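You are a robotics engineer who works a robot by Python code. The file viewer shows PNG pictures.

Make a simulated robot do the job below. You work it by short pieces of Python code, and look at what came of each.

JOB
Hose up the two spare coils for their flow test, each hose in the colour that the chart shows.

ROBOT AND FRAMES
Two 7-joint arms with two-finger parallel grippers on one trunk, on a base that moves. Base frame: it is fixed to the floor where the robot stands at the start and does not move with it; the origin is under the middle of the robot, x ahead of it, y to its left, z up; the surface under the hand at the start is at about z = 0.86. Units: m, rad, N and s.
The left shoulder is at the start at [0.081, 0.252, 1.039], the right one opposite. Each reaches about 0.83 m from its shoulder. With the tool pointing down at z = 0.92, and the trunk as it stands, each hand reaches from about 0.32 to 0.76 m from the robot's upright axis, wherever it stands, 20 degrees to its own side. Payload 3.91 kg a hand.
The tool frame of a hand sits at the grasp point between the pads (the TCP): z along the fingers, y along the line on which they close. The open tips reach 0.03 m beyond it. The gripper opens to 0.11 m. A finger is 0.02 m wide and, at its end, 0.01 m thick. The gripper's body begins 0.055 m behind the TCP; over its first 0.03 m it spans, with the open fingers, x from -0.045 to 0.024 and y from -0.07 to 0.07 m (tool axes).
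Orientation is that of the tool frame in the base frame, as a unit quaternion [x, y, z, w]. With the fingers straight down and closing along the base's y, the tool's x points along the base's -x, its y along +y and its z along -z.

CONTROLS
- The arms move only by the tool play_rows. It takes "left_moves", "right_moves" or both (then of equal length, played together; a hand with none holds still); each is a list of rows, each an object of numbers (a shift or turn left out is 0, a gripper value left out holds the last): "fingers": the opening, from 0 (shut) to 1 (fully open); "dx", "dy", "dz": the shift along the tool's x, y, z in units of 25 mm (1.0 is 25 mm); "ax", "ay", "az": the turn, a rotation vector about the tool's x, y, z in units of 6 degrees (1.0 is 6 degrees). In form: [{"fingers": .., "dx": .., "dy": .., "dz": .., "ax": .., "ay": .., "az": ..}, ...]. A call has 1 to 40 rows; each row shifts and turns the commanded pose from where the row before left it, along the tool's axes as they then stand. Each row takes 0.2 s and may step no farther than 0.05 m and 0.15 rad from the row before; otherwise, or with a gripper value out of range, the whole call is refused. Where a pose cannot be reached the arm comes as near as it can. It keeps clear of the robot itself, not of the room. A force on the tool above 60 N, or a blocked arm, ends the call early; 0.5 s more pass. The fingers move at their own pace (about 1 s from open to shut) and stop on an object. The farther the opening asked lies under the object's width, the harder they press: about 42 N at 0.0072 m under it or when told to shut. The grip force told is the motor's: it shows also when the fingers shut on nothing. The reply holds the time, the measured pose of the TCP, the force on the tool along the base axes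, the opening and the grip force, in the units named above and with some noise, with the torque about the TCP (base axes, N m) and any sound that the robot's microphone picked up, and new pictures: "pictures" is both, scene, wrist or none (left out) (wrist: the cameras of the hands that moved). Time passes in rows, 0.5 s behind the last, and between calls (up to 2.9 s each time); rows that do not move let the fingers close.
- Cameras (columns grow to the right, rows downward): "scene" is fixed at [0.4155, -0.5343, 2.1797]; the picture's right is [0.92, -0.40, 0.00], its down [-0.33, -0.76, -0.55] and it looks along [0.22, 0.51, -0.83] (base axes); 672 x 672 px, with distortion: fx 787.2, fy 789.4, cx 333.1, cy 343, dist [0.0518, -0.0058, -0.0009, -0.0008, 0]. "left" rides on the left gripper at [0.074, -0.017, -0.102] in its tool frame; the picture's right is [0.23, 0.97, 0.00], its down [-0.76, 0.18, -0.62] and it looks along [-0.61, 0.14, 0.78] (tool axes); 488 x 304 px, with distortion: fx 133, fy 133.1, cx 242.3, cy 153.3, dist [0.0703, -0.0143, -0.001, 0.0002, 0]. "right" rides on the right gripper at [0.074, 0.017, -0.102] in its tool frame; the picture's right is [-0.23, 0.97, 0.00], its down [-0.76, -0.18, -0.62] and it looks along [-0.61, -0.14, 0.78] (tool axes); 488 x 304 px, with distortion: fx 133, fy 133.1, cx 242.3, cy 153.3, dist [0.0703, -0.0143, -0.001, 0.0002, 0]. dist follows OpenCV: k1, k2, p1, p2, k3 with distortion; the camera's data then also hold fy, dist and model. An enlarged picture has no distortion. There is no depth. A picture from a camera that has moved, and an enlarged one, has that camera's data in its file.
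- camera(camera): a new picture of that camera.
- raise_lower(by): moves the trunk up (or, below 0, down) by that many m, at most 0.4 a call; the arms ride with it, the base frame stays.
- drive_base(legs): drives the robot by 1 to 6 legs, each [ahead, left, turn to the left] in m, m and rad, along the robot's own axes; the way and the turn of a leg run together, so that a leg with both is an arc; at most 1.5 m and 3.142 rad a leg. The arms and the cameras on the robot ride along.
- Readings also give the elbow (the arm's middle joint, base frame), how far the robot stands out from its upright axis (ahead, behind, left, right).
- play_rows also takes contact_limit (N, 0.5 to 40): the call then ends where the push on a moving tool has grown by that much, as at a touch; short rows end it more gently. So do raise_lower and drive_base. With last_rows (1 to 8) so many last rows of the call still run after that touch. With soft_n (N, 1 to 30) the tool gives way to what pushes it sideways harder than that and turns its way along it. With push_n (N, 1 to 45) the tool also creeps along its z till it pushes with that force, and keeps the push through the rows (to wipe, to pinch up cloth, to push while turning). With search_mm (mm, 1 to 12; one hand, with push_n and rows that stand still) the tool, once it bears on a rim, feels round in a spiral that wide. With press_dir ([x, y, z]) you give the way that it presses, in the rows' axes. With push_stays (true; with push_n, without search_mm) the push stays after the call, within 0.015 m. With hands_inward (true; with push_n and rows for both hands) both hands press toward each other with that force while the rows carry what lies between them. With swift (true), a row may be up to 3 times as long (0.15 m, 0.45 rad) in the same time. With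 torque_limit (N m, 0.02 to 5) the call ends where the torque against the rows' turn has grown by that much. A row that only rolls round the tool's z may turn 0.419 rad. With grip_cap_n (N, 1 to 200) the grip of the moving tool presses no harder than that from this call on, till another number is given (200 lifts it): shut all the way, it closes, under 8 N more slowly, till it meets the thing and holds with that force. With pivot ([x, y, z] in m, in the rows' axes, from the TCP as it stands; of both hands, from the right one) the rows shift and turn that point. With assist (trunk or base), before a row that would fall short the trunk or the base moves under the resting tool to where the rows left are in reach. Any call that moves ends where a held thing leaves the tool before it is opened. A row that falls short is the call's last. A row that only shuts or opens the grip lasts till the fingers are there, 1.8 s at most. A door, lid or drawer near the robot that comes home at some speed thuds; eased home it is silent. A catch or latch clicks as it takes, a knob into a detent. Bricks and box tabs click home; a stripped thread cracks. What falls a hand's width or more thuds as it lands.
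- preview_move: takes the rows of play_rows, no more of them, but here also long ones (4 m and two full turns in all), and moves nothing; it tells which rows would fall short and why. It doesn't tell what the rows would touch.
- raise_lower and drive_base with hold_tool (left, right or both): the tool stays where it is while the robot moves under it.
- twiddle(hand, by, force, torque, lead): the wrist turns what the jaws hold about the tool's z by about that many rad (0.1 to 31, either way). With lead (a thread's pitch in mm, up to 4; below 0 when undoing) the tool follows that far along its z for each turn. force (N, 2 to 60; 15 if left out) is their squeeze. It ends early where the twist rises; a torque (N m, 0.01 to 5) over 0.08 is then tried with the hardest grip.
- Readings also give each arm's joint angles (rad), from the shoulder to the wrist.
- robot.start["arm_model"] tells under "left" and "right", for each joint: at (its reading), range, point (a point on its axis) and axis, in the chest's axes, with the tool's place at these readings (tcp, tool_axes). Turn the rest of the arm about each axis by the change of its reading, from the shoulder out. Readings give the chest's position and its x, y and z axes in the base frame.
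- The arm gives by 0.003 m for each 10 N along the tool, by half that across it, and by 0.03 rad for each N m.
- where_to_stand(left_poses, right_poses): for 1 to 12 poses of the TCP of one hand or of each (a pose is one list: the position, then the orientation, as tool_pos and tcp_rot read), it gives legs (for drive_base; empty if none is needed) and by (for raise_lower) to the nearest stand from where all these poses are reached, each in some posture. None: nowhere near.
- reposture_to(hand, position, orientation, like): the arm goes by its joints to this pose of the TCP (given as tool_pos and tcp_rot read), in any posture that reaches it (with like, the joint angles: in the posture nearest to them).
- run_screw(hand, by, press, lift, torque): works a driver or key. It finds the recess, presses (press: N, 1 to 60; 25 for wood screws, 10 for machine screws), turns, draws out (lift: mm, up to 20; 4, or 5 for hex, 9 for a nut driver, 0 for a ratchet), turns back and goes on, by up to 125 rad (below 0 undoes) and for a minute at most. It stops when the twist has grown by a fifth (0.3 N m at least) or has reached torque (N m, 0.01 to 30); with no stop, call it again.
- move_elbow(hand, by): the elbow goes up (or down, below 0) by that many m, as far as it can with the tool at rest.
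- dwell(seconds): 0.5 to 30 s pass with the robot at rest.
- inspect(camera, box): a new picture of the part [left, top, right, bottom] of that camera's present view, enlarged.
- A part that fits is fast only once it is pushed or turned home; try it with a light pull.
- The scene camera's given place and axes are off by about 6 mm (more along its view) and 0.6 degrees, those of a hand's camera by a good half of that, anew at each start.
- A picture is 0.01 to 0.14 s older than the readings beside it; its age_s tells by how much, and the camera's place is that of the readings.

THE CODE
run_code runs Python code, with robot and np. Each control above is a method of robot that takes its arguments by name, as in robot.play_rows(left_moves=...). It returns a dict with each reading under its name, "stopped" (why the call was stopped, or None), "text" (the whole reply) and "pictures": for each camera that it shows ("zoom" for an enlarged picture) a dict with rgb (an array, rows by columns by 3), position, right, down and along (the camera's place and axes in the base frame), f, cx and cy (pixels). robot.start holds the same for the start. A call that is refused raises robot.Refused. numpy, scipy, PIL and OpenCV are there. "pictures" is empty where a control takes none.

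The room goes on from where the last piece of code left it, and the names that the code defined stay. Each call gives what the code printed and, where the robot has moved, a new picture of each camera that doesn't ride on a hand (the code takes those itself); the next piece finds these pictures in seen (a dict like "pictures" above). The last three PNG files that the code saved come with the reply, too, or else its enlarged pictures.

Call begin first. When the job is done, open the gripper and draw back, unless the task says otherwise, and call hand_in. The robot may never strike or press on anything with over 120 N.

Request:
begin()

```text
The code runs in /workdir/runs/start0.
time_s: 0.0
left_tool_pos: [0.3723, 0.3591, 1.1615]
left_tcp_rot: [-0.001, 1.0, 0.0, 0.0]
left_wrist_force: [0.4, 0.6, 0.1]
left_wrist_torque: [0.0, 0.0, 0.01]
left_gripper_width: 0.1102
left_gripper_force: 0.1
left_joint angles: [0.496, 2.199, 0.675, 1.824, 2.349, -1.847, 0.62]
left_elbow: [0.1231, 0.5127, 1.2493]
right_tool_pos: [0.3635, -0.0426, 1.1541]
right_tcp_rot: [0.001, 1.0, 0.0, 0.0]
right_wrist_force: [0.9, 0.5, 0.3]
right_wrist_torque: [0.01, -0.07, 0.0]
right_gripper_width: 0.1102
right_gripper_force: 0.0
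right_joint angles: [2.625, 0.271, -1.131, 1.712, 2.152, -2.005, 1.679]
right_elbow: [0.369, -0.3153, 1.1983]
trunk travel left (down, up): [-0.3, 0.214]
robot x, y, heading: [0.0001, 0.0012, 0.005]
stands out: [0.444, 0.316, 0.591, 0.383]
chest position: [0.064, 0.0005, 1.0497]
chest axes: [[0.8328, 0.0, -0.5536], [0.0, 1.0, 0.0], [0.5536, 0.0, 0.8328]]
at 0 s; pictures: scene
```

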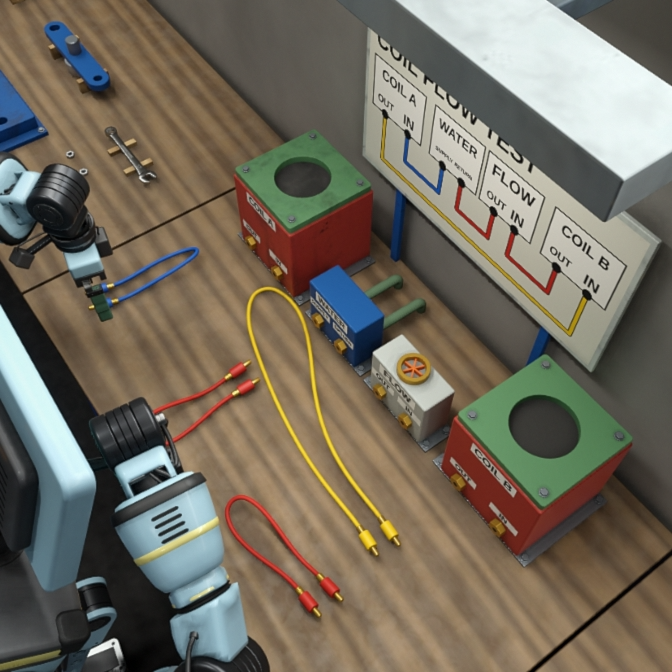

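```python
from PIL import Image
import cv2
print(robot.start.keys())
print(robot.start['arm_model'])
def save(p,name,s=1):
    im=Image.fromarray(p['rgb'])
    if s!=1: im=im.resize((int(im.width*s),int(im.height*s)),Image.LANCZOS)
    im.save(name)
Z={}
for n,b in [('chart',[350,20,670,380]),('ports',[220,170,460,460])]:
    r=robot.inspect(camera='scene',box=b); Z[n]=r['pictures']['zoom']; save(Z[n],n+'.png')
    print({k:v for k,v in Z[n].items() if k!='rgb'},Z[n]['rgb'].shape)
L=robot.camera(camera='left');R=robot.camera(camera='right')
print({k:v for k,v in L['pictures']['left'].items() if k!='rgb'})
Image.fromarray(np.vstack([L['pictures']['left']['rgb'],R['pictures']['right']['rgb']])).resize((976,1216),Image.LANCZOS).save('w.png')
print(L.keys())
```

```text
dict_keys(['stopped', 'text', 'time_s', 'left_tool_pos', 'left_tcp_rot', 'left_wrist_force', 'left_wrist_torque', 'left_gripper_width', 'left_gripper_force', 'left_joint angles', 'left_elbow', 'right_tool_pos', 'right_tcp_rot', 'right_wrist_force', 'right_wrist_torque', 'right_gripper_width', 'right_gripper_force', 'right_joint angles', 'right_elbow', 'trunk travel left (down, up)', 'robot x, y, heading', 'stands out', 'chest position', 'chest axes', 'pictures', 'arm_model'])
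{'left': {'at': [0.49602, 2.19964, 0.67544, 1.82317, 2.34852, -1.84708, 0.61977], 'range': [[-1.15192, 2.96706], [-0.40143, 2.56563], [-2.56563, 2.56563], [0.03491, 2.51327], [-2.86234, 2.86234], [-2.00713, 2.00713], [-3.00197, 3.00197]], 'point': [[0.02, 0.182, 0.0], [0.02, 0.252, 0.0], [-0.0079, 0.3327, 0.0516], [-0.0598, 0.5101, 0.1966], [-0.0153, 0.476, 0.2828], [0.0895, 0.3594, 0.4209], [0.1199, 0.3594, 0.3751]], 'axis': [[0.0, -1.0, 0.0], [0.8795, 0.0, 0.4759], [0.2799, -0.8087, -0.5173], [0.8503, 0.459, -0.2575], [-0.5014, 0.558, -0.6612], [-0.4828, -0.8146, -0.3214], [-0.5539, -0.0002, 0.8326]], 'slides': [False, False, False, False, False, False, False], 'tcp': [0.1947, 0.3595, 0.2627], 'tool_axes': [[-0.8326, -0.0011, -0.5539], [-0.0011, 1.0, -0.0005], [0.5539, 0.0002, -0.8326]]}, 'right': {'at': [2.62515, 0.27, -1.1315, 1.71287, 2.15269, -2.00626, 1.6797], 'range': [[-1.15192, 2.96706], [-0.40143, 2.56563], [-2.56563, 2.56563], [0.03491, 2.51327], [-2.86234, 2.86234], [-2.00713, 2.00713], [-3.00197, 3.00197]], 'point': [[0.02, -0.182, 0.0], [0.02, -0.252, 0.0], [0.0675, -0.2786, 0.0837], [0.1709, -0.3146, 0.2915], [0.1529, -0.2302, 0.3474], [0.087, -0.0419, 0.4094], [0.1175, -0.0419, 0.3637]], 'axis': [[0.0, -1.0, 0.0], [0.8696, 0.0, -0.4938], [0.4759, -0.2667, 0.8381], [-0.843, -0.41, 0.3482], [-0.3156, 0.9012, 0.2971], [0.8273, 0.1079, 0.5514], [0.5546, 0.0005, -0.8321]], 'slides': [False, False, False, False, False, False, False], 'tcp': [0.1924, -0.0419, 0.2513], 'tool_axes': [[-0.8321, 0.0008, -0.5546], [0.0004, 1.0, 0.0008], [0.5546, 0.0005, -0.8321]]}}
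{'position': array([ 0.4155, -0.5343,  2.1797]), 'right': array([ 0.9177, -0.3973,  0.    ]), 'down': array([-0.3311, -0.7647, -0.5528]), 'along': array([ 0.2196,  0.5073, -0.8333]), 'f': 1486.1, 'cx': 30.3, 'cy': 602.2, 'age_s': 0.094} (672, 672, 3)
{'position': array([ 0.4155, -0.5343,  2.1797]), 'right': array([ 0.9177, -0.3973,  0.    ]), 'down': array([-0.3311, -0.7647, -0.5528]), 'along': array([ 0.2196,  0.5073, -0.8333]), 'f': 1833.3, 'cx': 319.8, 'cy': 400.4, 'age_s': 0.094} (672, 672, 3)
{'position': array([0.297 , 0.3409, 1.2632]), 'right': array([-0.2286,  0.9735,  0.0014]), 'down': array([0.7602, 0.1776, 0.6249]), 'along': array([ 0.6081,  0.144 , -0.7807]), 'f': 133.0, 'cx': 242.3, 'cy': 153.3, 'fy': 133.1, 'dist': array([ 0.0703, -0.0143, -0.001 ,  0.0002,  0.    ]), 'model': 'radial', 'age_s': 0.096}
dict_keys(['stopped', 'text', 'taken', 'pictures'])
at 0 s; pictures: chart.png, ports.png, w.png
```

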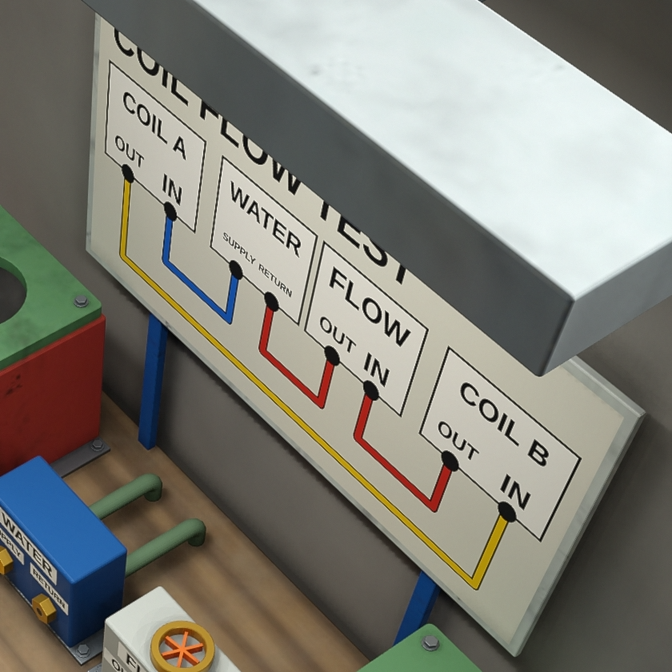

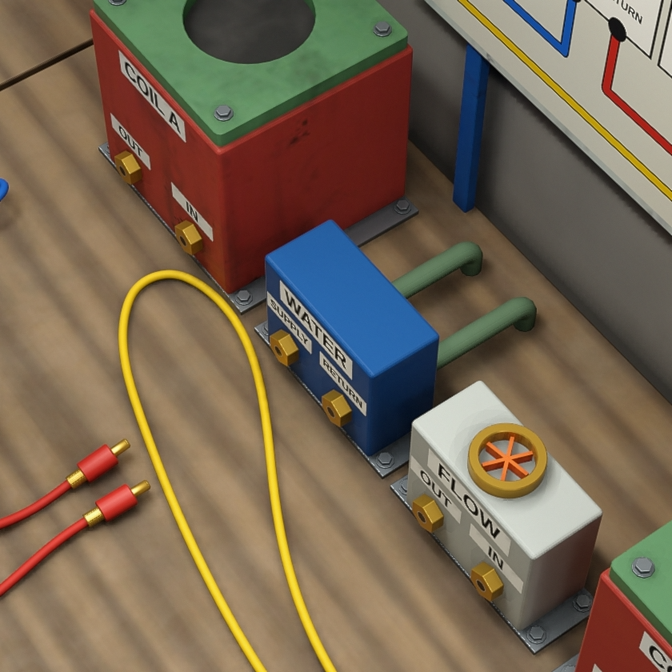

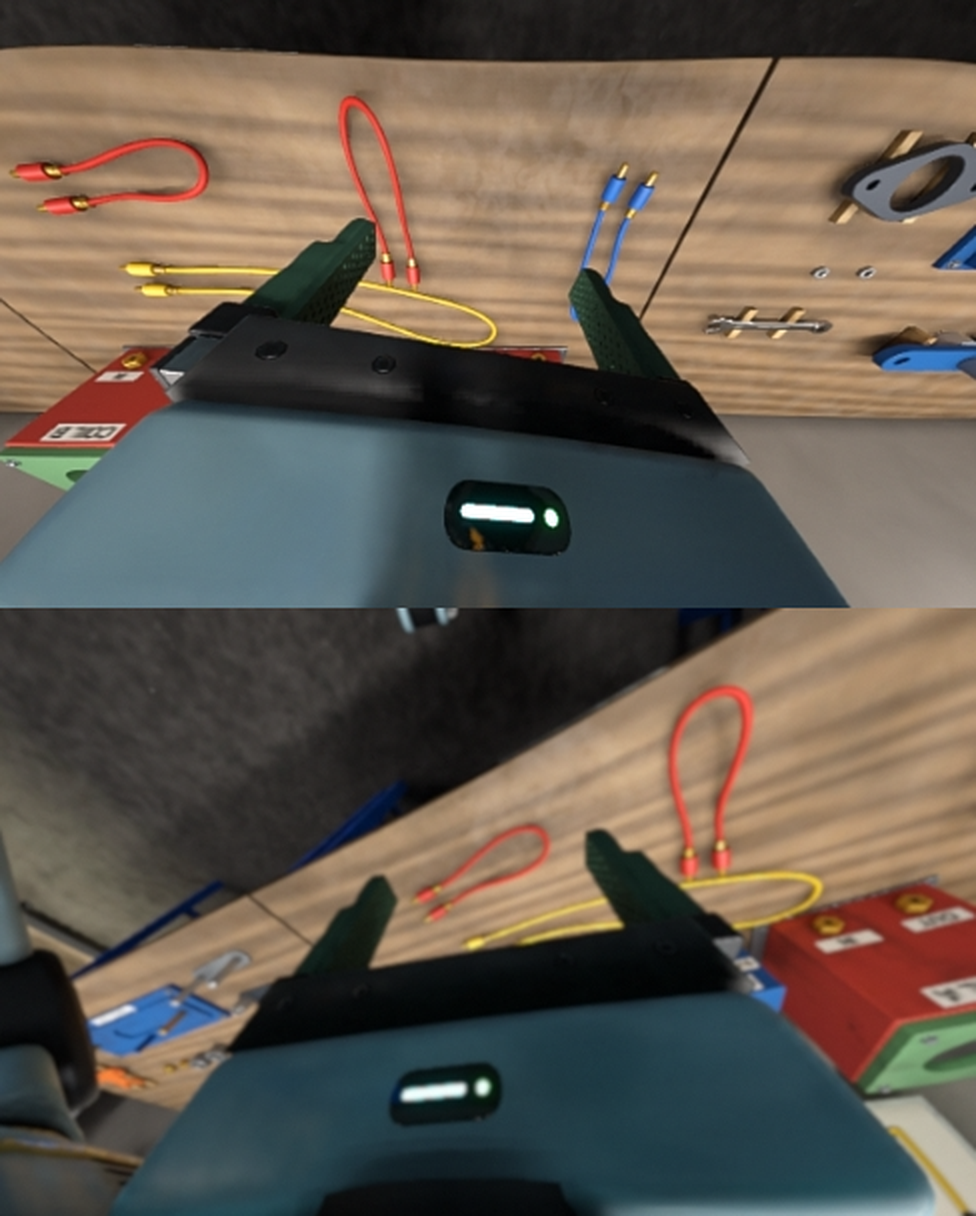

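```python
for n,b in [('pb',[420,430,560,570]),('plugs',[280,500,410,630]),('wf',[300,300,440,440])]:
    r=robot.inspect(camera='scene',box=b); Z[n]=r['pictures']['zoom']; save(Z[n],n+'.png')
    print({k:v for k,v in Z[n].items() if k!='rgb'},Z[n]['rgb'].shape)
print({k:v for k,v in robot.start['pictures']['scene'].items() if k!='rgb'})
```

```text
{'position': array([ 0.4155, -0.5343,  2.1797]), 'right': array([ 0.9177, -0.3973,  0.    ]), 'down': array([-0.3311, -0.7647, -0.5528]), 'along': array([ 0.2196,  0.5073, -0.8333]), 'f': 3794.2, 'cx': -417.4, 'cy': -415.9, 'age_s': 0.094} (672, 672, 3)
{'position': array([ 0.4155, -0.5343,  2.1797]), 'right': array([ 0.9177, -0.3973,  0.    ]), 'down': array([-0.3311, -0.7647, -0.5528]), 'along': array([ 0.2196,  0.5073, -0.8333]), 'f': 4075.7, 'cx': 274.3, 'cy': -805.3, 'age_s': 0.094} (672, 672, 3)
{'position': array([ 0.4155, -0.5343,  2.1797]), 'right': array([ 0.9177, -0.3973,  0.    ]), 'down': array([-0.3311, -0.7647, -0.5528]), 'along': array([ 0.2196,  0.5073, -0.8333]), 'f': 3781.0, 'cx': 158.9, 'cy': 206.7, 'age_s': 0.094} (672, 672, 3)
{'position': array([ 0.4155, -0.5343,  2.1797]), 'right': array([ 0.9177, -0.3973,  0.    ]), 'down': array([-0.3311, -0.7647, -0.5528]), 'along': array([ 0.2196,  0.5073, -0.8333]), 'f': 787.2, 'cx': 333.1, 'cy': 343.0, 'fy': 789.4, 'dist': array([ 0.0518, -0.0058, -0.0009, -0.0008,  0.    ]), 'model': 'radial', 'age_s': 0.094}
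at 0 s; pictures: pb.png, plugs.png, wf.png
```

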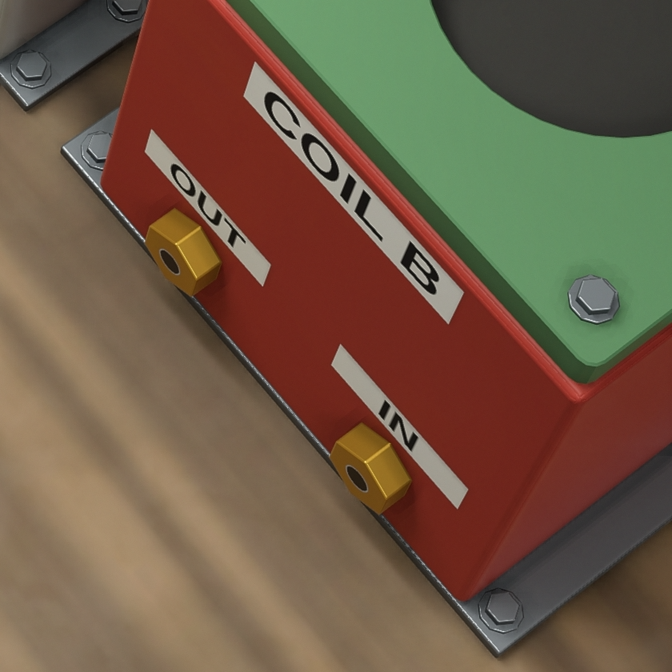

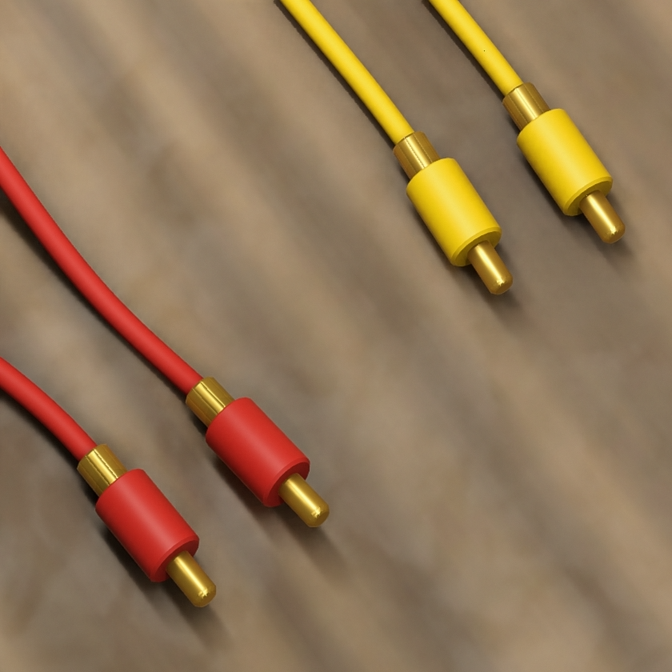

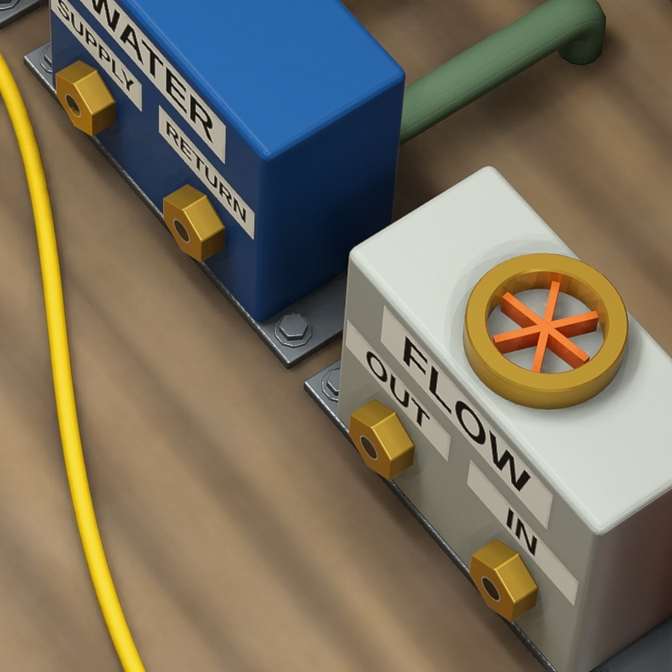

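```python
from scipy.spatial.transform import Rotation as Ro
np.set_printoptions(precision=4,suppress=True,linewidth=160)
def KD(p):
    K=np.array([[p['f'],0,p['cx']],[0,p.get('fy',p['f']),p['cy']],[0,0,1.]]); D=np.array(p.get('dist',np.zeros(5)),float); return K,D
def CR(p):
    M=np.array([p['right'],p['down'],p['along']],float).T
    U,_,V=np.linalg.svd(M); return U@V
def ray(p,uv):
    K,D=KD(p)
    n=cv2.undistortPointsIter(np.array([[uv]],float),K,D,None,None,(cv2.TERM_CRITERIA_COUNT|cv2.TERM_CRITERIA_EPS,100,1e-9))[0,0]
    d=CR(p)@np.array([n[0],n[1],1]); return np.array(p['position'],float),d/np.linalg.norm(d)
def onz(p,uv,z):
    o,d=ray(p,uv); return o+d*(z-o[2])/d[2]
def onx(p,uv,x):
    o,d=ray(p,uv); return o+d*(x-o[0])/d[0]
def proj(p,P):
    K,D=KD(p); c=(np.atleast_2d(P)-p['position'])@CR(p)
    return cv2.projectPoints(c.astype(float),np.zeros(3),np.zeros(3),K,D)[0][:,0].squeeze()
def tri(rs):
    A=np.zeros((3,3));b=np.zeros(3)
    for o,d in rs:
        M=np.eye(3)-np.outer(d,d);A+=M;b+=M@o
    P=np.linalg.solve(A,b); return P,[float(np.linalg.norm(np.cross(P-o,d))) for o,d in rs]
S0=robot.start['pictures']['scene']
print('base plate B',onz(Z['pb'],(62,152),.863),onz(Z['pb'],(498,654),.863))
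print('water/flow plates',onz(Z['wf'],(25,60),.863),onz(Z['wf'],(290,364),.863),onz(Z['wf'],(305,385),.863))
print('A plate',onz(Z['ports'],(99,149),.863),onz(Z['ports'],(240,312),.863))
for n,uv in dict(r1tip=(207,598),r1f=(175,560),r1b=(117,485),r1e=(90,455),r2tip=(320,518),r2f=(287,484),r2b=(227,415),y1tip=(502,287),y1f=(478,247),y1b=(431,172),y2tip=(615,235),y2f=(588,195),y2b=(539,124)).items():
    print(n,onz(Z['plugs'],uv,.87))
for n,uv in dict(red2a=(238,370),red2b=(246,387),yloop=(268,289),redloop=(238,497),blueloop=(197,250),blue1=(100,288),blue2=(105,304),wrench=(130,155),edge=(25,295),edge2=(130,600),wall=(400,262)).items():
    print(n,onz(S0,uv,.865))
print('tops',onz(S0,(545,360),1.0))
```

```text
base plate B [ 0.8266 -0.0418  0.863 ] [ 0.8783 -0.2737  0.863 ]
water/flow plates [0.7398 0.3594 0.863 ] [0.7809 0.1757 0.863 ] [0.7824 0.1642 0.863 ]
A plate [0.684 0.613 0.863] [0.7348 0.3822 0.863 ]
r1tip [ 0.5312 -0.2137  0.87  ]
r1f [ 0.5265 -0.1989  0.87  ]
r1b [ 0.5186 -0.1699  0.87  ]
r1e [ 0.5143 -0.1577  0.87  ]
r2tip [ 0.5738 -0.2051  0.87  ]
r2f [ 0.5685 -0.1911  0.87  ]
r2b [ 0.5595 -0.1633  0.87  ]
y1tip [ 0.6586 -0.1604  0.87  ]
y1f [ 0.657  -0.1452  0.87  ]
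y1b [ 0.6535 -0.1158  0.87  ]
y2tip [ 0.7002 -0.1594  0.87  ]
y2f [ 0.698  -0.1436  0.87  ]
y2b [ 0.6936 -0.115   0.87  ]
red2a [0.566 0.282 0.865]
red2b [0.5672 0.2396 0.865 ]
yloop [0.6905 0.4447 0.865 ]
redloop [0.4779 0.0334 0.865 ]
blueloop [0.5871 0.6046 0.865 ]
blue1 [0.3697 0.5856 0.865 ]
blue2 [0.3687 0.541  0.865 ]
wrench [0.5331 0.9435 0.865 ]
edge [0.2241 0.6282 0.865 ]
edge2 [ 0.257  -0.0641  0.865 ]
wall [0.9766 0.4    0.865 ]
tops [1.0558 0.002  1.    ]
at 0 s; pictures: none, as the robot has not moved
```

```python
PL=L['pictures']['left'];PR=R['pictures']['right']
for uv in [(100,24),(200,26),(300,28),(400,30)]: print('edgeL',onz(PL,uv,.86))
for uv in [(100,164),(200,103),(300,42)]: print('edgeR',onz(PR,uv,.86))
R0=np.diag([-1.,1,-1])
def RT(yaw,tilt,roll=0):
    return Ro.from_euler('z',yaw,degrees=True).as_matrix()@Ro.from_euler('x',roll,degrees=True).as_matrix()@Ro.from_euler('y',-tilt,degrees=True).as_matrix()@R0
def Q(R): return [float(v) for v in Ro.from_matrix(R).as_quat()]
ST=dict(robot.start)
def upd(r):
    for k,v in r.items():
        if k not in('pictures',): ST[k]=v
    return r
def pose(h): return np.array(ST[h+'_tool_pos'],float),Ro.from_quat(ST[h+'_tcp_rot']).as_matrix()
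def mkrows(p0,Ra,wps,step=0.03,astep=0.12):
    rows=[];p=np.array(p0,float);Rc=Ra
    for (p1,R1) in wps:
        p1=np.array(p1,float)
        if R1 is None: R1=Rc
        rv=Ro.from_matrix(Rc.T@R1).as_rotvec()
        n=max(1,int(np.ceil(max(np.linalg.norm(p1-p)/step,np.linalg.norm(rv)/astep))))
        dp=(p1-p)/n; dR=Ro.from_rotvec(rv/n).as_matrix(); a=rv/n/np.radians(6)
        for i in range(n):
            d=Rc.T@dp/0.025
            rows.append(dict(dx=float(d[0]),dy=float(d[1]),dz=float(d[2]),ax=float(a[0]),ay=float(a[1]),az=float(a[2])))
            Rc=Rc@dR
        p=p1
    return rows
def show(h):
    p,Rm=pose(h); y=Rm[:,1]; z=Rm[:,2]
    yaw=np.degrees(np.arctan2(-y[0],y[1])); f=np.array([np.cos(np.radians(yaw)),np.sin(np.radians(yaw)),0])
    print(h,'p',p,'yaw %.1f tilt %.1f roll %.1f'%(yaw,np.degrees(np.arctan2(z@f,-z[2])),np.degrees(np.arcsin(y[2]))),'F',ST[h+'_wrist_force'],'T',ST[h+'_wrist_torque'],'w',ST[h+'_gripper_width'],'gf',ST[h+'_gripper_force'],'\n   q',ST[h+'_joint angles'],'elb',ST[h+'_elbow'],'stop:',ST['stopped'],'t',ST['time_s'])
def prev(h,wps,**k):
    rows=mkrows(*pose(h),wps,step=k.get('step',0.3),astep=k.get('astep',0.6))
    r=robot.preview_move(**{h+'_moves':rows}); print(r['text']); return r
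def go(h,wps,step=0.03,astep=0.12,fingers=None,quiet=False,**k):
    rows=mkrows(*pose(h),wps,step,astep)
    if fingers is not None: rows[0]['fingers']=fingers
    for i in range(0,len(rows),40):
        r=upd(robot.play_rows(**{h+'_moves':rows[i:i+40]},**k))
        if r['stopped']: break
    if not quiet or r['stopped']: show(h)
    return r
def cam(c): return robot.camera(camera=c)['pictures'][c]
def zoom(c,box): return robot.inspect(camera=c,box=[int(round(b)) for b in box])['pictures']['zoom']
for h,p in [('right',[.84,-.22,.925]),('right',[.81,-.11,.925]),('right',[.77,.05,.925]),('left',[.67,.55,.925]),('left',[.73,.3,.925])]:
    print(h,p); prev(h,[(p,RT(12.6,30))])
    print(robot.where_to_stand(**{h+'_poses':[p+Q(RT(12.6,30))]})['text'])
```

```text
edgeL [0.3429 0.0469 0.86  ]
edgeL [0.2934 0.2479 0.86  ]
edgeL [0.248  0.4572 0.86  ]
edgeL [0.2079 0.6657 0.86  ]
edgeR [ 0.5262 -0.64    0.86  ]
edgeR [ 0.3908 -0.1735  0.86  ]
edgeR [0.3215 0.0998 0.86  ]
right [0.84, -0.22, 0.925]
right hand would fall short: row 2 (row 2: the arm is stretched; short by 0.039 m and 0.035 rad; no clear posture reaches the last pose from here; it does with the base 0.1 m ahead and 0.0 to the left; with assist the robot looks for a place from which the rows are in reach)
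legs: [[0.15, 0.0, 0.0]]
by: 0.0
right [0.81, -0.11, 0.925]
right hand would fall short: row 2 (row 2: the arm is stretched; short by 0.011 m and 0.017 rad; no clear posture reaches the last pose from here; it does with the base 0.1 m ahead and 0.0 to the left; it does with the tool turned by [0.122, -0.506, 0.0] rad about the base axes; with assist the robot looks for a place from which the rows are in reach)
legs: [[0.15, 0.0, 0.0]]
by: 0.0
right [0.77, 0.05, 0.925]
right hand would fall short: row 2 (row 2: the arm would meet the robot's body; short by 0.043 m and 0.052 rad; no clear posture reaches the last pose from here; it does with the base 0.1 m ahead and 0.0 to the left; it does with the tool turned by [0.122, -0.506, 0.0] rad about the base axes; with assist the robot looks for a place from which the rows are in reach)
legs: [[0.15, 0.075, 0.0]]
by: 0.0
left [0.67, 0.55, 0.925]
every row is in reach
legs: [[0.075, 0.0, 0.0]]
by: 0.0
left [0.73, 0.3, 0.925]
every row is in reach
legs: [[0.075, 0.0, 0.0]]
by: 0.0
at 0 s; pictures: scene
```

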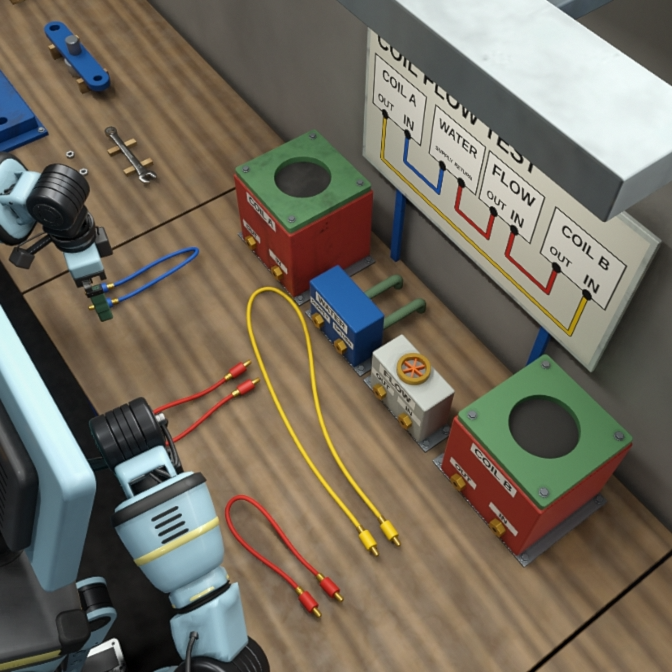

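```python
YAW=12.6
wl=[([.53,.38,1.03],RT(YAW,30))]; wr=[([.60,-.12,1.03],RT(YAW,30))]
prev('left',wl);prev('right',wr)
go('left',wl);go('right',wr)
V={}
V['L1']=cam('left');V['R1']=cam('right')
Image.fromarray(np.vstack([V['L1']['rgb'],V['R1']['rgb']])).resize((976,1216),Image.LANCZOS).save('w.png')
```

```text
every row is in reach
every row is in reach
left p [0.5274 0.3797 1.0285] yaw 12.5 tilt 29.8 roll 0.0 F [0.4, 0.0, 0.0] T [0.01, 0.0, 0.0] w 0.1102 gf 0.1 
   q [0.239, 2.162, 0.522, 1.979, 1.693, -1.124, 0.972] elb [0.175, 0.5228, 1.214] stop: None t 1.9
right p [ 0.5994 -0.1199  1.0289] yaw 12.7 tilt 30.1 roll 0.0 F [-0.1, -0.3, 0.3] T [0.02, 0.0, -0.01] w 0.1102 gf 0.0 
   q [2.393, 0.562, -1.412, 1.703, 1.386, -1.508, 0.922] elb [0.368, -0.4038, 1.1105] stop: None t 4.4
at 4 s; pictures: scene, w.png
```

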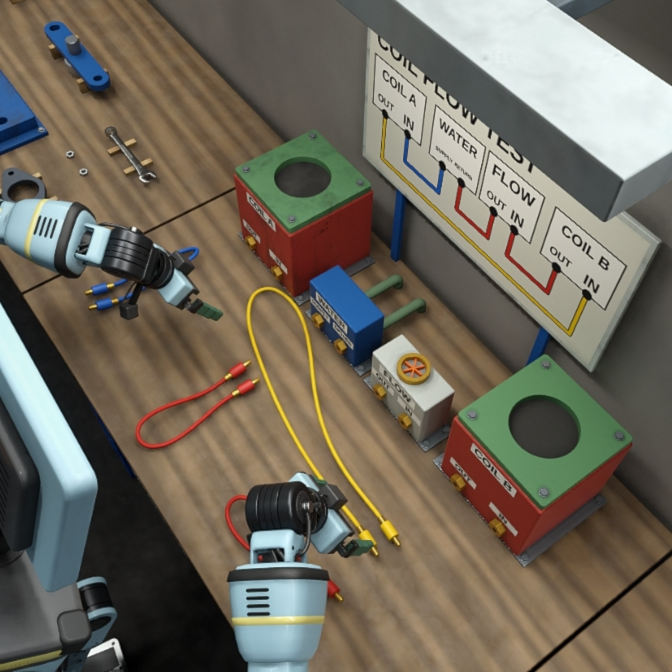

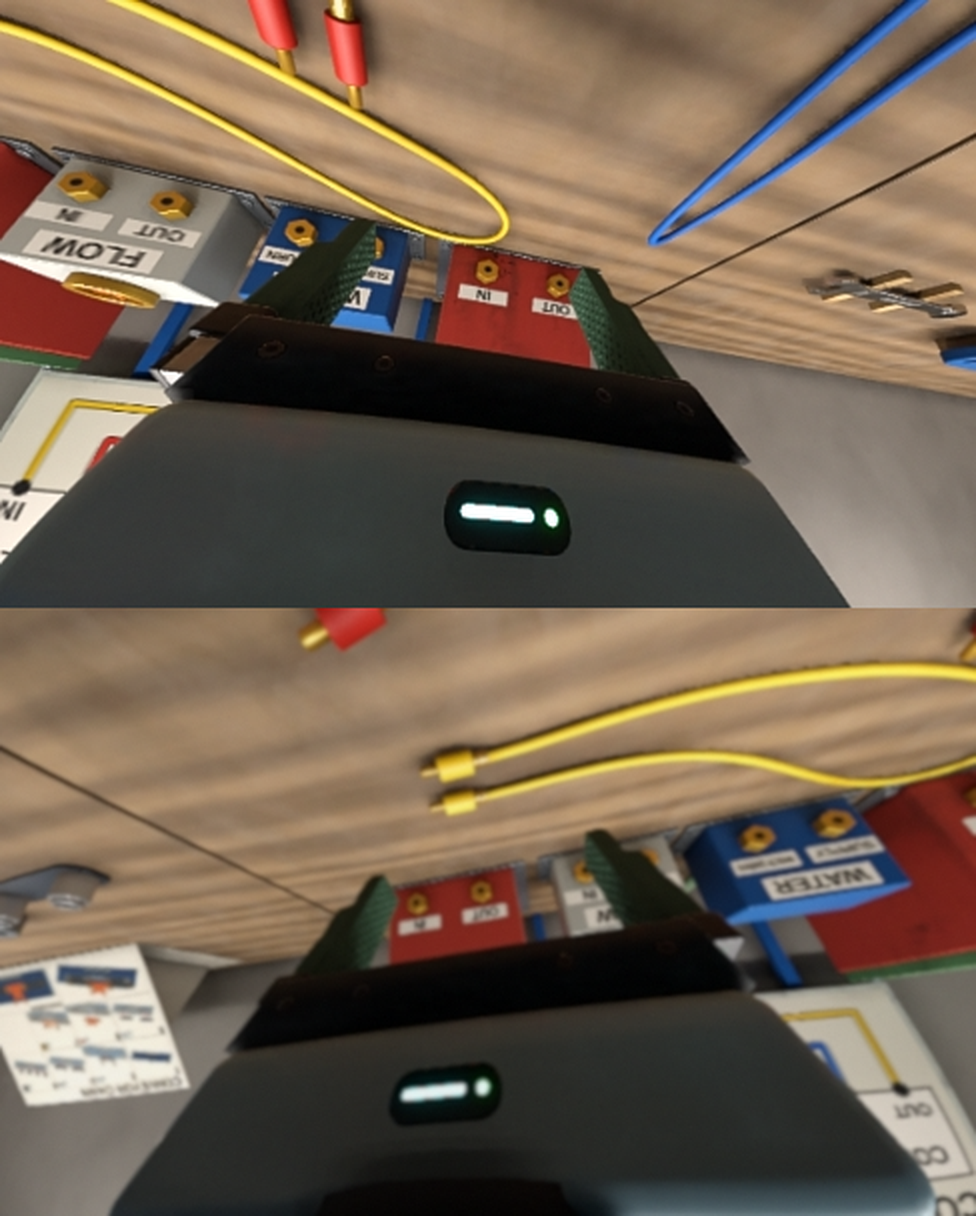

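```python
U=np.array([np.cos(np.radians(YAW)),np.sin(np.radians(YAW)),0]);Vv=np.array([-U[1],U[0],0]);W=np.array([0,0,1.])
TB=np.array([U,Vv,W])
def uvw(p): return TB@np.array(p)
def xyz(q): return TB.T@np.array(q)
obs={'AO':[(Z['ports'],(122,170)),(V['L1'],(280,142.5))],'AI':[(Z['ports'],(183,240)),(V['L1'],(243.5,135))],
'WS':[(Z['wf'],(72,103)),(V['R1'],(417,106))],'WR':[(Z['wf'],(181,230)),(V['L1'],(149,115))],
'FO':[(Z['wf'],(369,446)),(V['L1'],(83.5,101))],'FI':[(Z['wf'],(491,586)),(V['L1'],(38,92))],
'BO':[(Z['pb'],(169,262)),(V['R1'],(240.5,141))],'BI':[(Z['pb'],(357,478)),(V['R1'],(208.5,147.5))]}
PORT={}
for k,o in obs.items():
    P,e=tri([ray(*a) for a in o]);PORT[k]=P;print(k,P,uvw(P),np.array(e))
def zat(c,p,P,half):
    uv=proj(p,P); Wd,Ht=p['rgb'].shape[1],p['rgb'].shape[0]
    l=min(max(uv[0]-half,0),Wd-2*half);t=min(max(uv[1]-half,0),Ht-2*half)
    return zoom(c,[l,t,l+2*half,t+2*half])
a=zat('left',V['L1'],PORT['AI'],40);b=zat('right',V['R1'],PORT['BO'],40);c=zat('scene',S0,PORT['AI'],56)
for z in(a,b,c):print(z['rgb'].shape,z['f'])
save(a,'a.png');save(b,'b.png');save(c,'c.png')
```

```text
AO [0.6865 0.5481 0.9029] [0.7896 0.3851 0.9029] [0.0016 0.0016]
AI [0.7085 0.448  0.903 ] [0.7891 0.2827 0.903 ] [0.0001 0.0001]
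WS [0.7399 0.3044 0.9024] [0.7885 0.1356 0.9024] [0.0004 0.0004]
WR [0.7547 0.2274 0.9043] [0.7862 0.0573 0.9043] [0.0009 0.0009]
FO [0.7817 0.1069 0.9039] [ 0.7862 -0.0662  0.9039] [0.0008 0.0008]
FI [0.7979 0.0327 0.9051] [ 0.7858 -0.1421  0.9051] [0.0006 0.0006]
BO [ 0.8308 -0.1071  0.9011] [ 0.7875 -0.2857  0.9011] [0.0028 0.0028]
BI [ 0.8535 -0.2045  0.9013] [ 0.7883 -0.3857  0.9013] [0.0035 0.0035]
(308, 488, 3) 518.2
(308, 488, 3) 517.1
(672, 672, 3) 4730.3
at 4 s; pictures: a.png, b.png, c.png
```

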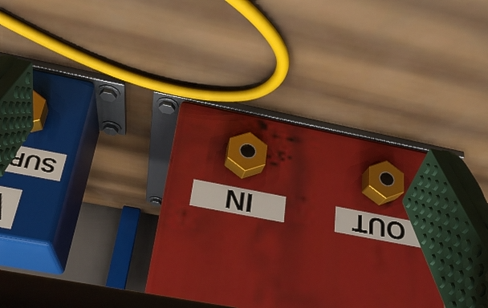

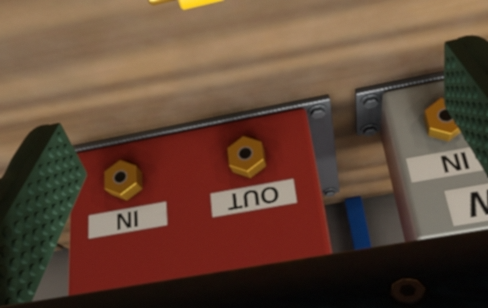

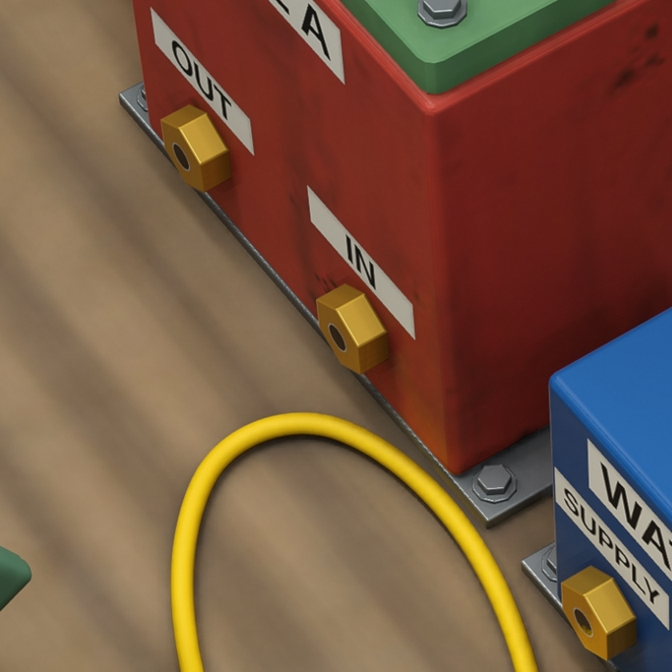

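```python
print('wheel',onz(S0,(95,600),.15),onz(S0,(95,600),.3),onz(PR,(212,5),.1),onz(PR,(212,5),.2))
print(ST['stands out'])
from scipy import ndimage as ndi
def findhole(z,P,rad=None):
    uv=proj(z,P); dist=np.linalg.norm(P-z['position']); 
    c=(P-z['position'])@CR(z)
    s=z['f']/c[2]
    im=z['rgb'].astype(float);H,Wd=im.shape[:2]
    if not(8<uv[0]<Wd-8 and 8<uv[1]<H-8): return None
    Rr=ndi.gaussian_filter(im[...,0],0.7);G=ndi.gaussian_filter(im[...,1],0.7);B=ndi.gaussian_filter(im[...,2],0.7)
    yy,xx=np.mgrid[:H,:Wd]; near=np.hypot(xx-uv[0],yy-uv[1])<0.016*s
    brass=near&(Rr>1.8*B)&(G>0.55*Rr)&(G<0.85*Rr)&(Rr>70)
    if brass.sum()<20: return None
    ref=np.percentile(Rr[brass],35)
    lab,n=ndi.label(Rr<0.62*ref)
    d=(P-z['position'])/dist; exp=np.pi*(0.0042*s)**2*abs(d@U)*dist/c[2]
    best=None
    for i,sl in enumerate(ndi.find_objects(lab)):
        m=lab==i+1; A=m.sum()
        if A<0.45*exp or A>1.8*exp: continue
        cx,cy=xx[m].mean(),yy[m].mean(); e=np.hypot(cx-uv[0],cy-uv[1])
        if e>0.012*s: continue
        ev=np.linalg.eigvalsh(np.cov(xx[m],yy[m])); comp=A/(4*np.pi*np.sqrt(ev.prod()))
        if comp<0.93: continue
        ring=ndi.binary_dilation(m,iterations=max(2,int(0.002*s)))&~m
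        if (Rr[ring]>0.62*ref).mean()<0.97: continue
        if best is None or e<best[0]: best=(e,cx,cy,A/exp)
    return None if best is None else (best[1],best[2],best[3])
OBS=[]
def strip(z): return {k:v for k,v in z.items() if k!='rgb'}
def zp(c,p,P,k=6):
    uv=proj(p,P);Ht,Wd=p['rgb'].shape[:2];hw,hh=Wd/k/2,Ht/k/2
    l=min(max(uv[0]-hw,0),Wd-2*hw);t=min(max(uv[1]-hh,0),Ht-2*hh)
    return zoom(c,[l,t,l+2*hw,t+2*hh])
def crop(z,uv,n=60,out=120):
    M=np.array([[out/(2*n),0,out/2-uv[0]*out/(2*n)],[0,out/(2*n),out/2-uv[1]*out/(2*n)]])
    return cv2.warpAffine(z['rgb'],M,(out,out),flags=cv2.INTER_CUBIC)
TH=[]
def collect(c,keys=None,tag=0):
    p=cam(c);got=[]
    for k in (keys or PORT):
        P=PORT[k]; cc=(P-p['position'])@CR(p)
        if cc[2]<0.03: continue
        uv=proj(p,P);Ht,Wd=p['rgb'].shape[:2]
        if c!='scene' and (not(40<uv[0]<Wd-40 and 15<uv[1]<165) or np.linalg.norm(cc)>0.45): continue
        z=zp(c,p,P); h=findhole(z,P)
        if h is None: continue
        OBS.append(dict(c=c,k=k,z=strip(z),uv=h[:2],tag=tag)); got.append((k,round(h[2],2)))
        t=crop(z,h[:2]);cv2.drawMarker(t,(60,60),(0,255,0),0,8,1);TH.append(t)
    print(c,got); return p
def sheet(name='th.png'):
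    n=len(TH);cols=8;T=TH+[np.zeros_like(TH[0])]*((-n)%cols)
    Image.fromarray(np.vstack([np.hstack(T[i:i+cols]) for i in range(0,len(T),cols)])).save(name);TH.clear()
collect('scene');collect('left');collect('right')
for q,yw,tl,rl in [((.68,.33,.96),0,30,0),((.66,.36,.98),-25,15,0),((.66,.22,.96),25,35,0),((.68,.10,.96),0,30,0),((.64,.12,1.0),0,30,20),((.62,.25,.97),0,25,-20)]:
    go('left',[(xyz(q),RT(YAW+yw,tl,rl))]); collect('left')
sheet()
```

```text
wheel [0.0906 0.2272 0.15  ] [0.1146 0.1709 0.3   ] [ 0.101  -0.1562  0.1   ] [ 0.1175 -0.1449  0.2   ]
[0.637, 0.316, 0.601, 0.474]
scene [('AO', np.float64(1.17)), ('AI', np.float64(1.19)), ('WS', np.float64(0.97)), ('WR', np.float64(1.17)), ('FO', np.float64(1.19)), ('FI', np.float64(1.24)), ('BO', np.float64(1.27)), ('BI', np.float64(1.29))]
left [('AO', np.float64(1.43)), ('AI', np.float64(1.46)), ('WR', np.float64(1.44))]
right [('BO', np.float64(1.28)), ('BI', np.float64(1.28))]
left p [0.5944 0.4715 0.9607] yaw 12.5 tilt 30.4 roll 0.3 F [-0.3, -1.0, -0.3] T [0.02, -0.04, 0.0] w 0.1102 gf 0.1 
   q [-0.009, 2.122, 0.489, 1.679, 1.66, -0.932, 0.716] elb [0.2086, 0.5268, 1.1746] stop: None t 6.0
left [('AO', np.float64(1.47)), ('AI', np.float64(1.47)), ('WS', np.float64(1.51)), ('WR', np.float64(1.46))]
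left p [0.5669 0.4954 0.98  ] yaw -12.6 tilt 14.9 roll -0.6 F [0.0, -0.4, -0.6] T [-0.04, -0.01, 0.01] w 0.1102 gf 0.1 
   q [-0.061, 2.098, 0.606, 1.435, 2.019, -1.26, -0.056] elb [0.2105, 0.5319, 1.1664] stop: None t 7.4
left [('AO', np.float64(1.46)), ('AI', np.float64(1.47))]
left p [0.595  0.3581 0.9597] yaw 38.0 tilt 35.6 roll -0.2 F [-0.1, 0.4, -1.5] T [-0.01, -0.02, -0.02] w 0.1102 gf 0.0 
   q [-0.127, 2.431, 0.609, 1.836, 1.445, -1.121, 1.656] elb [0.2704, 0.4545, 1.2219] stop: None t 9.4
left [('AO', np.float64(1.39)), ('AI', np.float64(1.41)), ('WS', np.float64(1.46)), ('WR', np.float64(1.38))]
left p [0.6419 0.2453 0.9616] yaw 12.6 tilt 29.7 roll 0.4 F [0.3, 0.8, -0.7] T [0.0, 0.04, -0.05] w 0.1102 gf 0.1 
   q [-0.419, 2.498, 1.019, 1.653, 1.511, -1.148, 1.211] elb [0.3258, 0.433, 1.1756] stop: None t 10.9
left [('AI', np.float64(1.45)), ('WS', np.float64(1.48)), ('WR', np.float64(1.43)), ('FO', np.float64(1.45)), ('FI', np.float64(1.44))]
left p [0.5993 0.259  0.9991] yaw 12.5 tilt 31.5 roll 19.7 F [-0.2, 0.4, 0.6] T [-0.01, 0.0, -0.01] w 0.1102 gf 0.2 
   q [-0.391, 2.522, 1.117, 1.744, 1.419, -1.538, 1.162] elb [0.3261, 0.4232, 1.1872] stop: None t 12.1
left [('AO', np.float64(1.39)), ('AI', np.float64(1.4)), ('WS', np.float64(1.43)), ('WR', np.float64(1.4)), ('FO', np.float64(1.42)), ('FI', np.float64(1.42))]
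left p [0.5501 0.379  0.9698] yaw 12.5 tilt 26.6 roll -19.9 F [0.6, -0.1, 0.8] T [0.01, 0.02, 0.0] w 0.1102 gf 0.1 
   q [-0.408, 1.857, 1.176, 1.897, 1.663, -1.129, 0.906] elb [0.1869, 0.5639, 1.0922] stop: None t 13.7
left [('WS', np.float64(1.46)), ('FO', np.float64(1.44))]
at 14 s; pictures: scene, th.png
```

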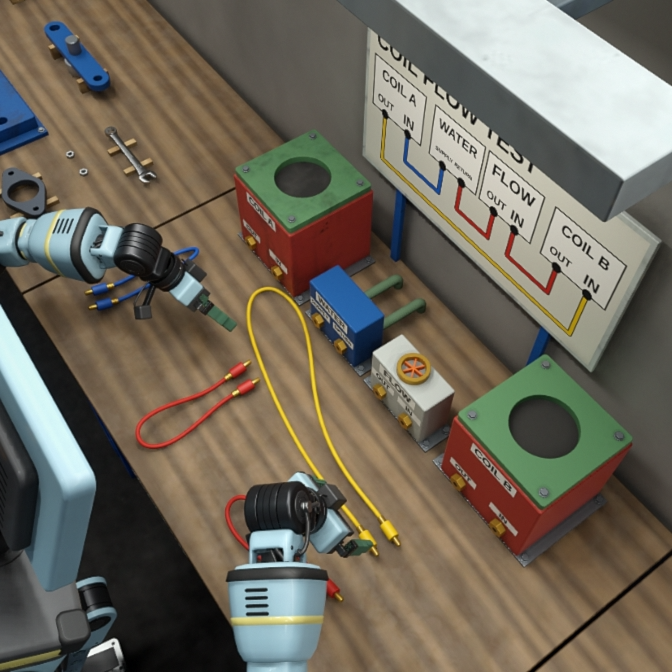

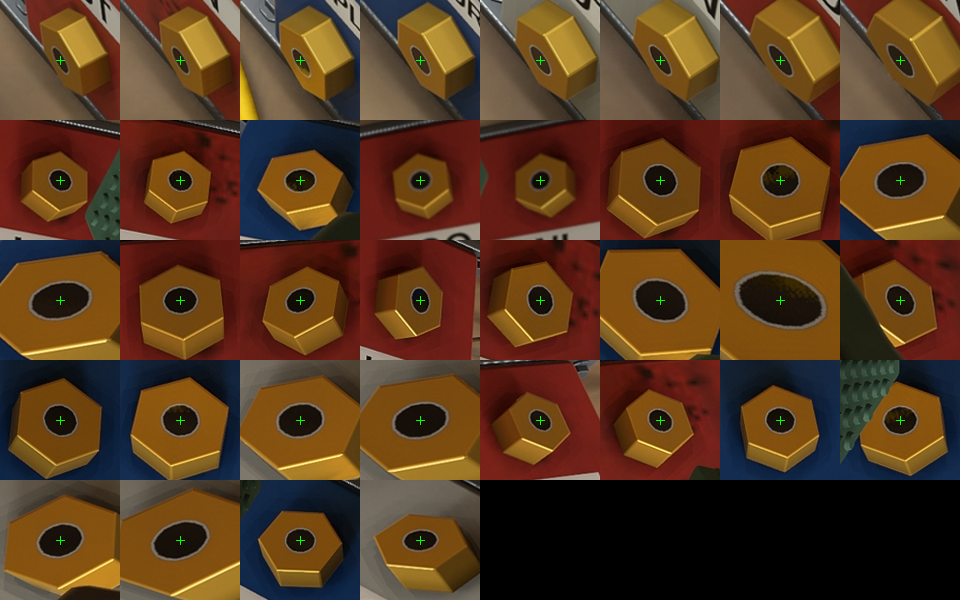

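```python
go('left',[(xyz((.55,.33,1.05)),RT(YAW,25))])
for q,yw,tl,rl in [((.66,-.30,.96),0,30,0),((.64,-.32,.98),20,20,0),((.64,-.2,.96),-25,35,0),((.66,-.12,.96),0,30,0),((.62,-.15,1.0),0,30,-20),((.62,-.25,.97),0,25,20)]:
    go('right',[(xyz(q),RT(YAW+yw,tl,rl))]); collect('right')
sheet()
from scipy.optimize import least_squares
KEYS=list(PORT)
CAL={c:np.zeros(6) for c in('scene','left','right')}
def fix(p,c,x=None):
    x=CAL[c] if x is None else x
    M=CR(p);q=dict(p);M2=M@Ro.from_rotvec(x[3:]).as_matrix()
    q['position']=np.array(p['position'])+M@x[:3];q['right'],q['down'],q['along']=M2.T;return q
def BA(obs):
    def res(x):
        P=dict(zip(KEYS,x[:24].reshape(8,3)));C=dict(zip(('scene','left','right'),x[24:].reshape(3,6)));r=[]
        for o in obs:
            a,d=ray(fix(o['z'],o['c'],C[o['c']]),o['uv']);e=np.cross(P[o['k']]-a,d)
            r+=list(e/(0.0003 if o['c']=='scene' else 0.0006))
        r+=list(C['scene']/np.array([.006,.006,.01,.01,.01,.01]))
        for c in('left','right'): r+=list(C[c]/np.array([.003,.003,.003,.006,.006,.006]))
        return np.array(r)
    x0=np.r_[np.array([PORT[k] for k in KEYS]).ravel(),np.zeros(18)]
    s=least_squares(res,x0,loss='soft_l1',x_scale=0.001)
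    sd=np.sqrt(np.diag(np.linalg.inv(s.jac.T@s.jac)))
    for i,k in enumerate(KEYS): PORT[k]=s.x[3*i:3*i+3];print(k,PORT[k],uvw(PORT[k]),sd[3*i:3*i+3])
    for i,c in enumerate(('scene','left','right')): CAL[c]=s.x[24+6*i:30+6*i];print(c,CAL[c],sd[24+6*i:30+6*i])
    e=np.linalg.norm(s.fun[:3*len(obs)].reshape(-1,3),axis=1);print(np.round(e,1))
BA(OBS)
```

```text
left p [0.4659 0.4392 1.0489] yaw 12.4 tilt 24.7 roll -0.3 F [-0.3, -0.6, 0.4] T [-0.01, -0.02, 0.02] w 0.1102 gf 0.0 
   q [-0.131, 1.759, 1.223, 2.0, 1.599, -1.653, 0.803] elb [0.1484, 0.5753, 1.0958] stop: None t 15.2
right p [ 0.7112 -0.1473  0.9609] yaw 13.0 tilt 30.0 roll -0.0 F [0.3, -0.7, 0.6] T [0.01, -0.01, 0.01] w 0.1102 gf 0.1 
   q [2.241, 0.452, -1.436, 1.274, 1.295, -1.325, 0.614] elb [0.3934, -0.3688, 1.0651] stop: None t 16.7
right [('FO', np.float64(1.3)), ('FI', np.float64(1.33)), ('BO', np.float64(1.34)), ('BI', np.float64(1.33))]
right p [ 0.6936 -0.1727  0.9793] yaw 32.3 tilt 19.8 roll 0.1 F [0.0, 0.5, 0.0] T [0.02, 0.04, 0.0] w 0.1102 gf 0.1 
   q [2.307, 0.457, -1.408, 1.131, 1.552, -1.484, 0.119] elb [0.3877, -0.3719, 1.078] stop: None t 17.9
right [('BO', np.float64(1.31)), ('BI', np.float64(1.31))]
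right p [ 0.6676 -0.0553  0.9591] yaw -13.0 tilt 35.4 roll -0.2 F [0.0, -0.1, -0.1] T [0.01, -0.01, 0.02] w 0.1102 gf 0.0 
   q [2.318, 0.225, -1.564, 1.367, 1.11, -1.518, 1.365] elb [0.4092, -0.2948, 1.0907] stop: None t 19.7
right [('FO', np.float64(1.37)), ('BO', np.float64(1.29)), ('BI', np.float64(1.23))]
right p [0.6701 0.0255 0.9623] yaw 13.1 tilt 29.9 roll 0.5 F [-0.3, -0.2, 0.3] T [0.02, -0.02, -0.02] w 0.1102 gf 0.0 
   q [2.262, 0.096, -1.468, 1.182, 1.236, -1.37, 0.88] elb [0.4088, -0.2558, 1.0789] stop: None t 21.0
right [('WS', np.float64(1.29)), ('WR', np.float64(1.33)), ('FO', np.float64(1.28)), ('FI', np.float64(1.31))]
right p [ 0.6382 -0.0099  0.9986] yaw 12.1 tilt 32.0 roll -20.3 F [0.4, -0.7, 0.0] T [0.01, 0.02, -0.02] w 0.1102 gf 0.0 
   q [2.396, 0.096, -1.569, 1.323, 1.169, -1.634, 0.881] elb [0.4028, -0.2562, 1.1216] stop: None t 22.1
right [('WS', np.float64(1.37)), ('WR', np.float64(1.36)), ('FI', np.float64(1.32)), ('BO', np.float64(1.27)), ('BI', np.float64(1.27))]
right p [ 0.6592 -0.1091  0.9698] yaw 12.7 tilt 26.4 roll 19.8 F [-0.3, 0.0, 0.1] T [0.01, 0.05, 0.01] w 0.1102 gf 0.0 
   q [2.157, 0.525, -1.29, 1.415, 1.508, -1.299, 0.742] elb [0.3844, -0.3946, 1.0499] stop: None t 23.9
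right [('WR', np.float64(1.28)), ('FI', np.float64(1.29))]
AO [0.6818 0.5508 0.9036] [0.7856 0.3888 0.9036] [0.0007 0.0009 0.001 ]
AI [0.7038 0.453  0.9042] [0.7857 0.2885 0.9042] [0.0007 0.0008 0.0009]
WS [0.736  0.3089 0.9052] [0.7857 0.1409 0.9052] [0.0007 0.0008 0.0008]
WR [0.7531 0.2349 0.9054] [0.7862 0.0649 0.9054] [0.0007 0.0007 0.0007]
FO [0.7801 0.1136 0.906 ] [ 0.7861 -0.0593  0.906 ] [0.0008 0.0007 0.0008]
FI [0.7971 0.0397 0.9058] [ 0.7866 -0.1351  0.9058] [0.0008 0.0007 0.0008]
BO [ 0.8297 -0.1032  0.9056] [ 0.7872 -0.2817  0.9056] [0.001  0.0008 0.0009]
BI [ 0.8516 -0.2007  0.9059] [ 0.7874 -0.3817  0.9059] [0.0011 0.0009 0.0011]
scene [-0.0012 -0.0023  0.0042  0.0017 -0.0024 -0.0083] [0.0054 0.0056 0.0034 0.0037 0.0035 0.0026]
left [ 0.0054  0.0006  0.0019 -0.0038  0.0028 -0.0079] [0.0011 0.0011 0.0008 0.0028 0.0026 0.0019]
right [ 0.0025  0.0051 -0.0041  0.0068  0.0028 -0.0082] [0.0011 0.0014 0.001  0.0036 0.0027 0.0024]
[0.1 0.3 2.5 0.4 0.5 0.2 0.1 0.3 2.  1.5 1.2 1.6 1.2 1.4 2.  1.2 1.3 0.1 0.6 0.7 0.3 1.  0.9 1.  0.5 1.  1.6 2.5 1.6 1.5 1.1 1.1 1.6 1.  1.8 0.9 2.7 2.3 0.7
 0.6 1.8 2.4 2.  1.5 1.1 0.8 0.5 0.5 0.1 0.3 0.2 0.5 0.7 0.6 0.7 2.7]
at 24 s; pictures: scene, th.png
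```

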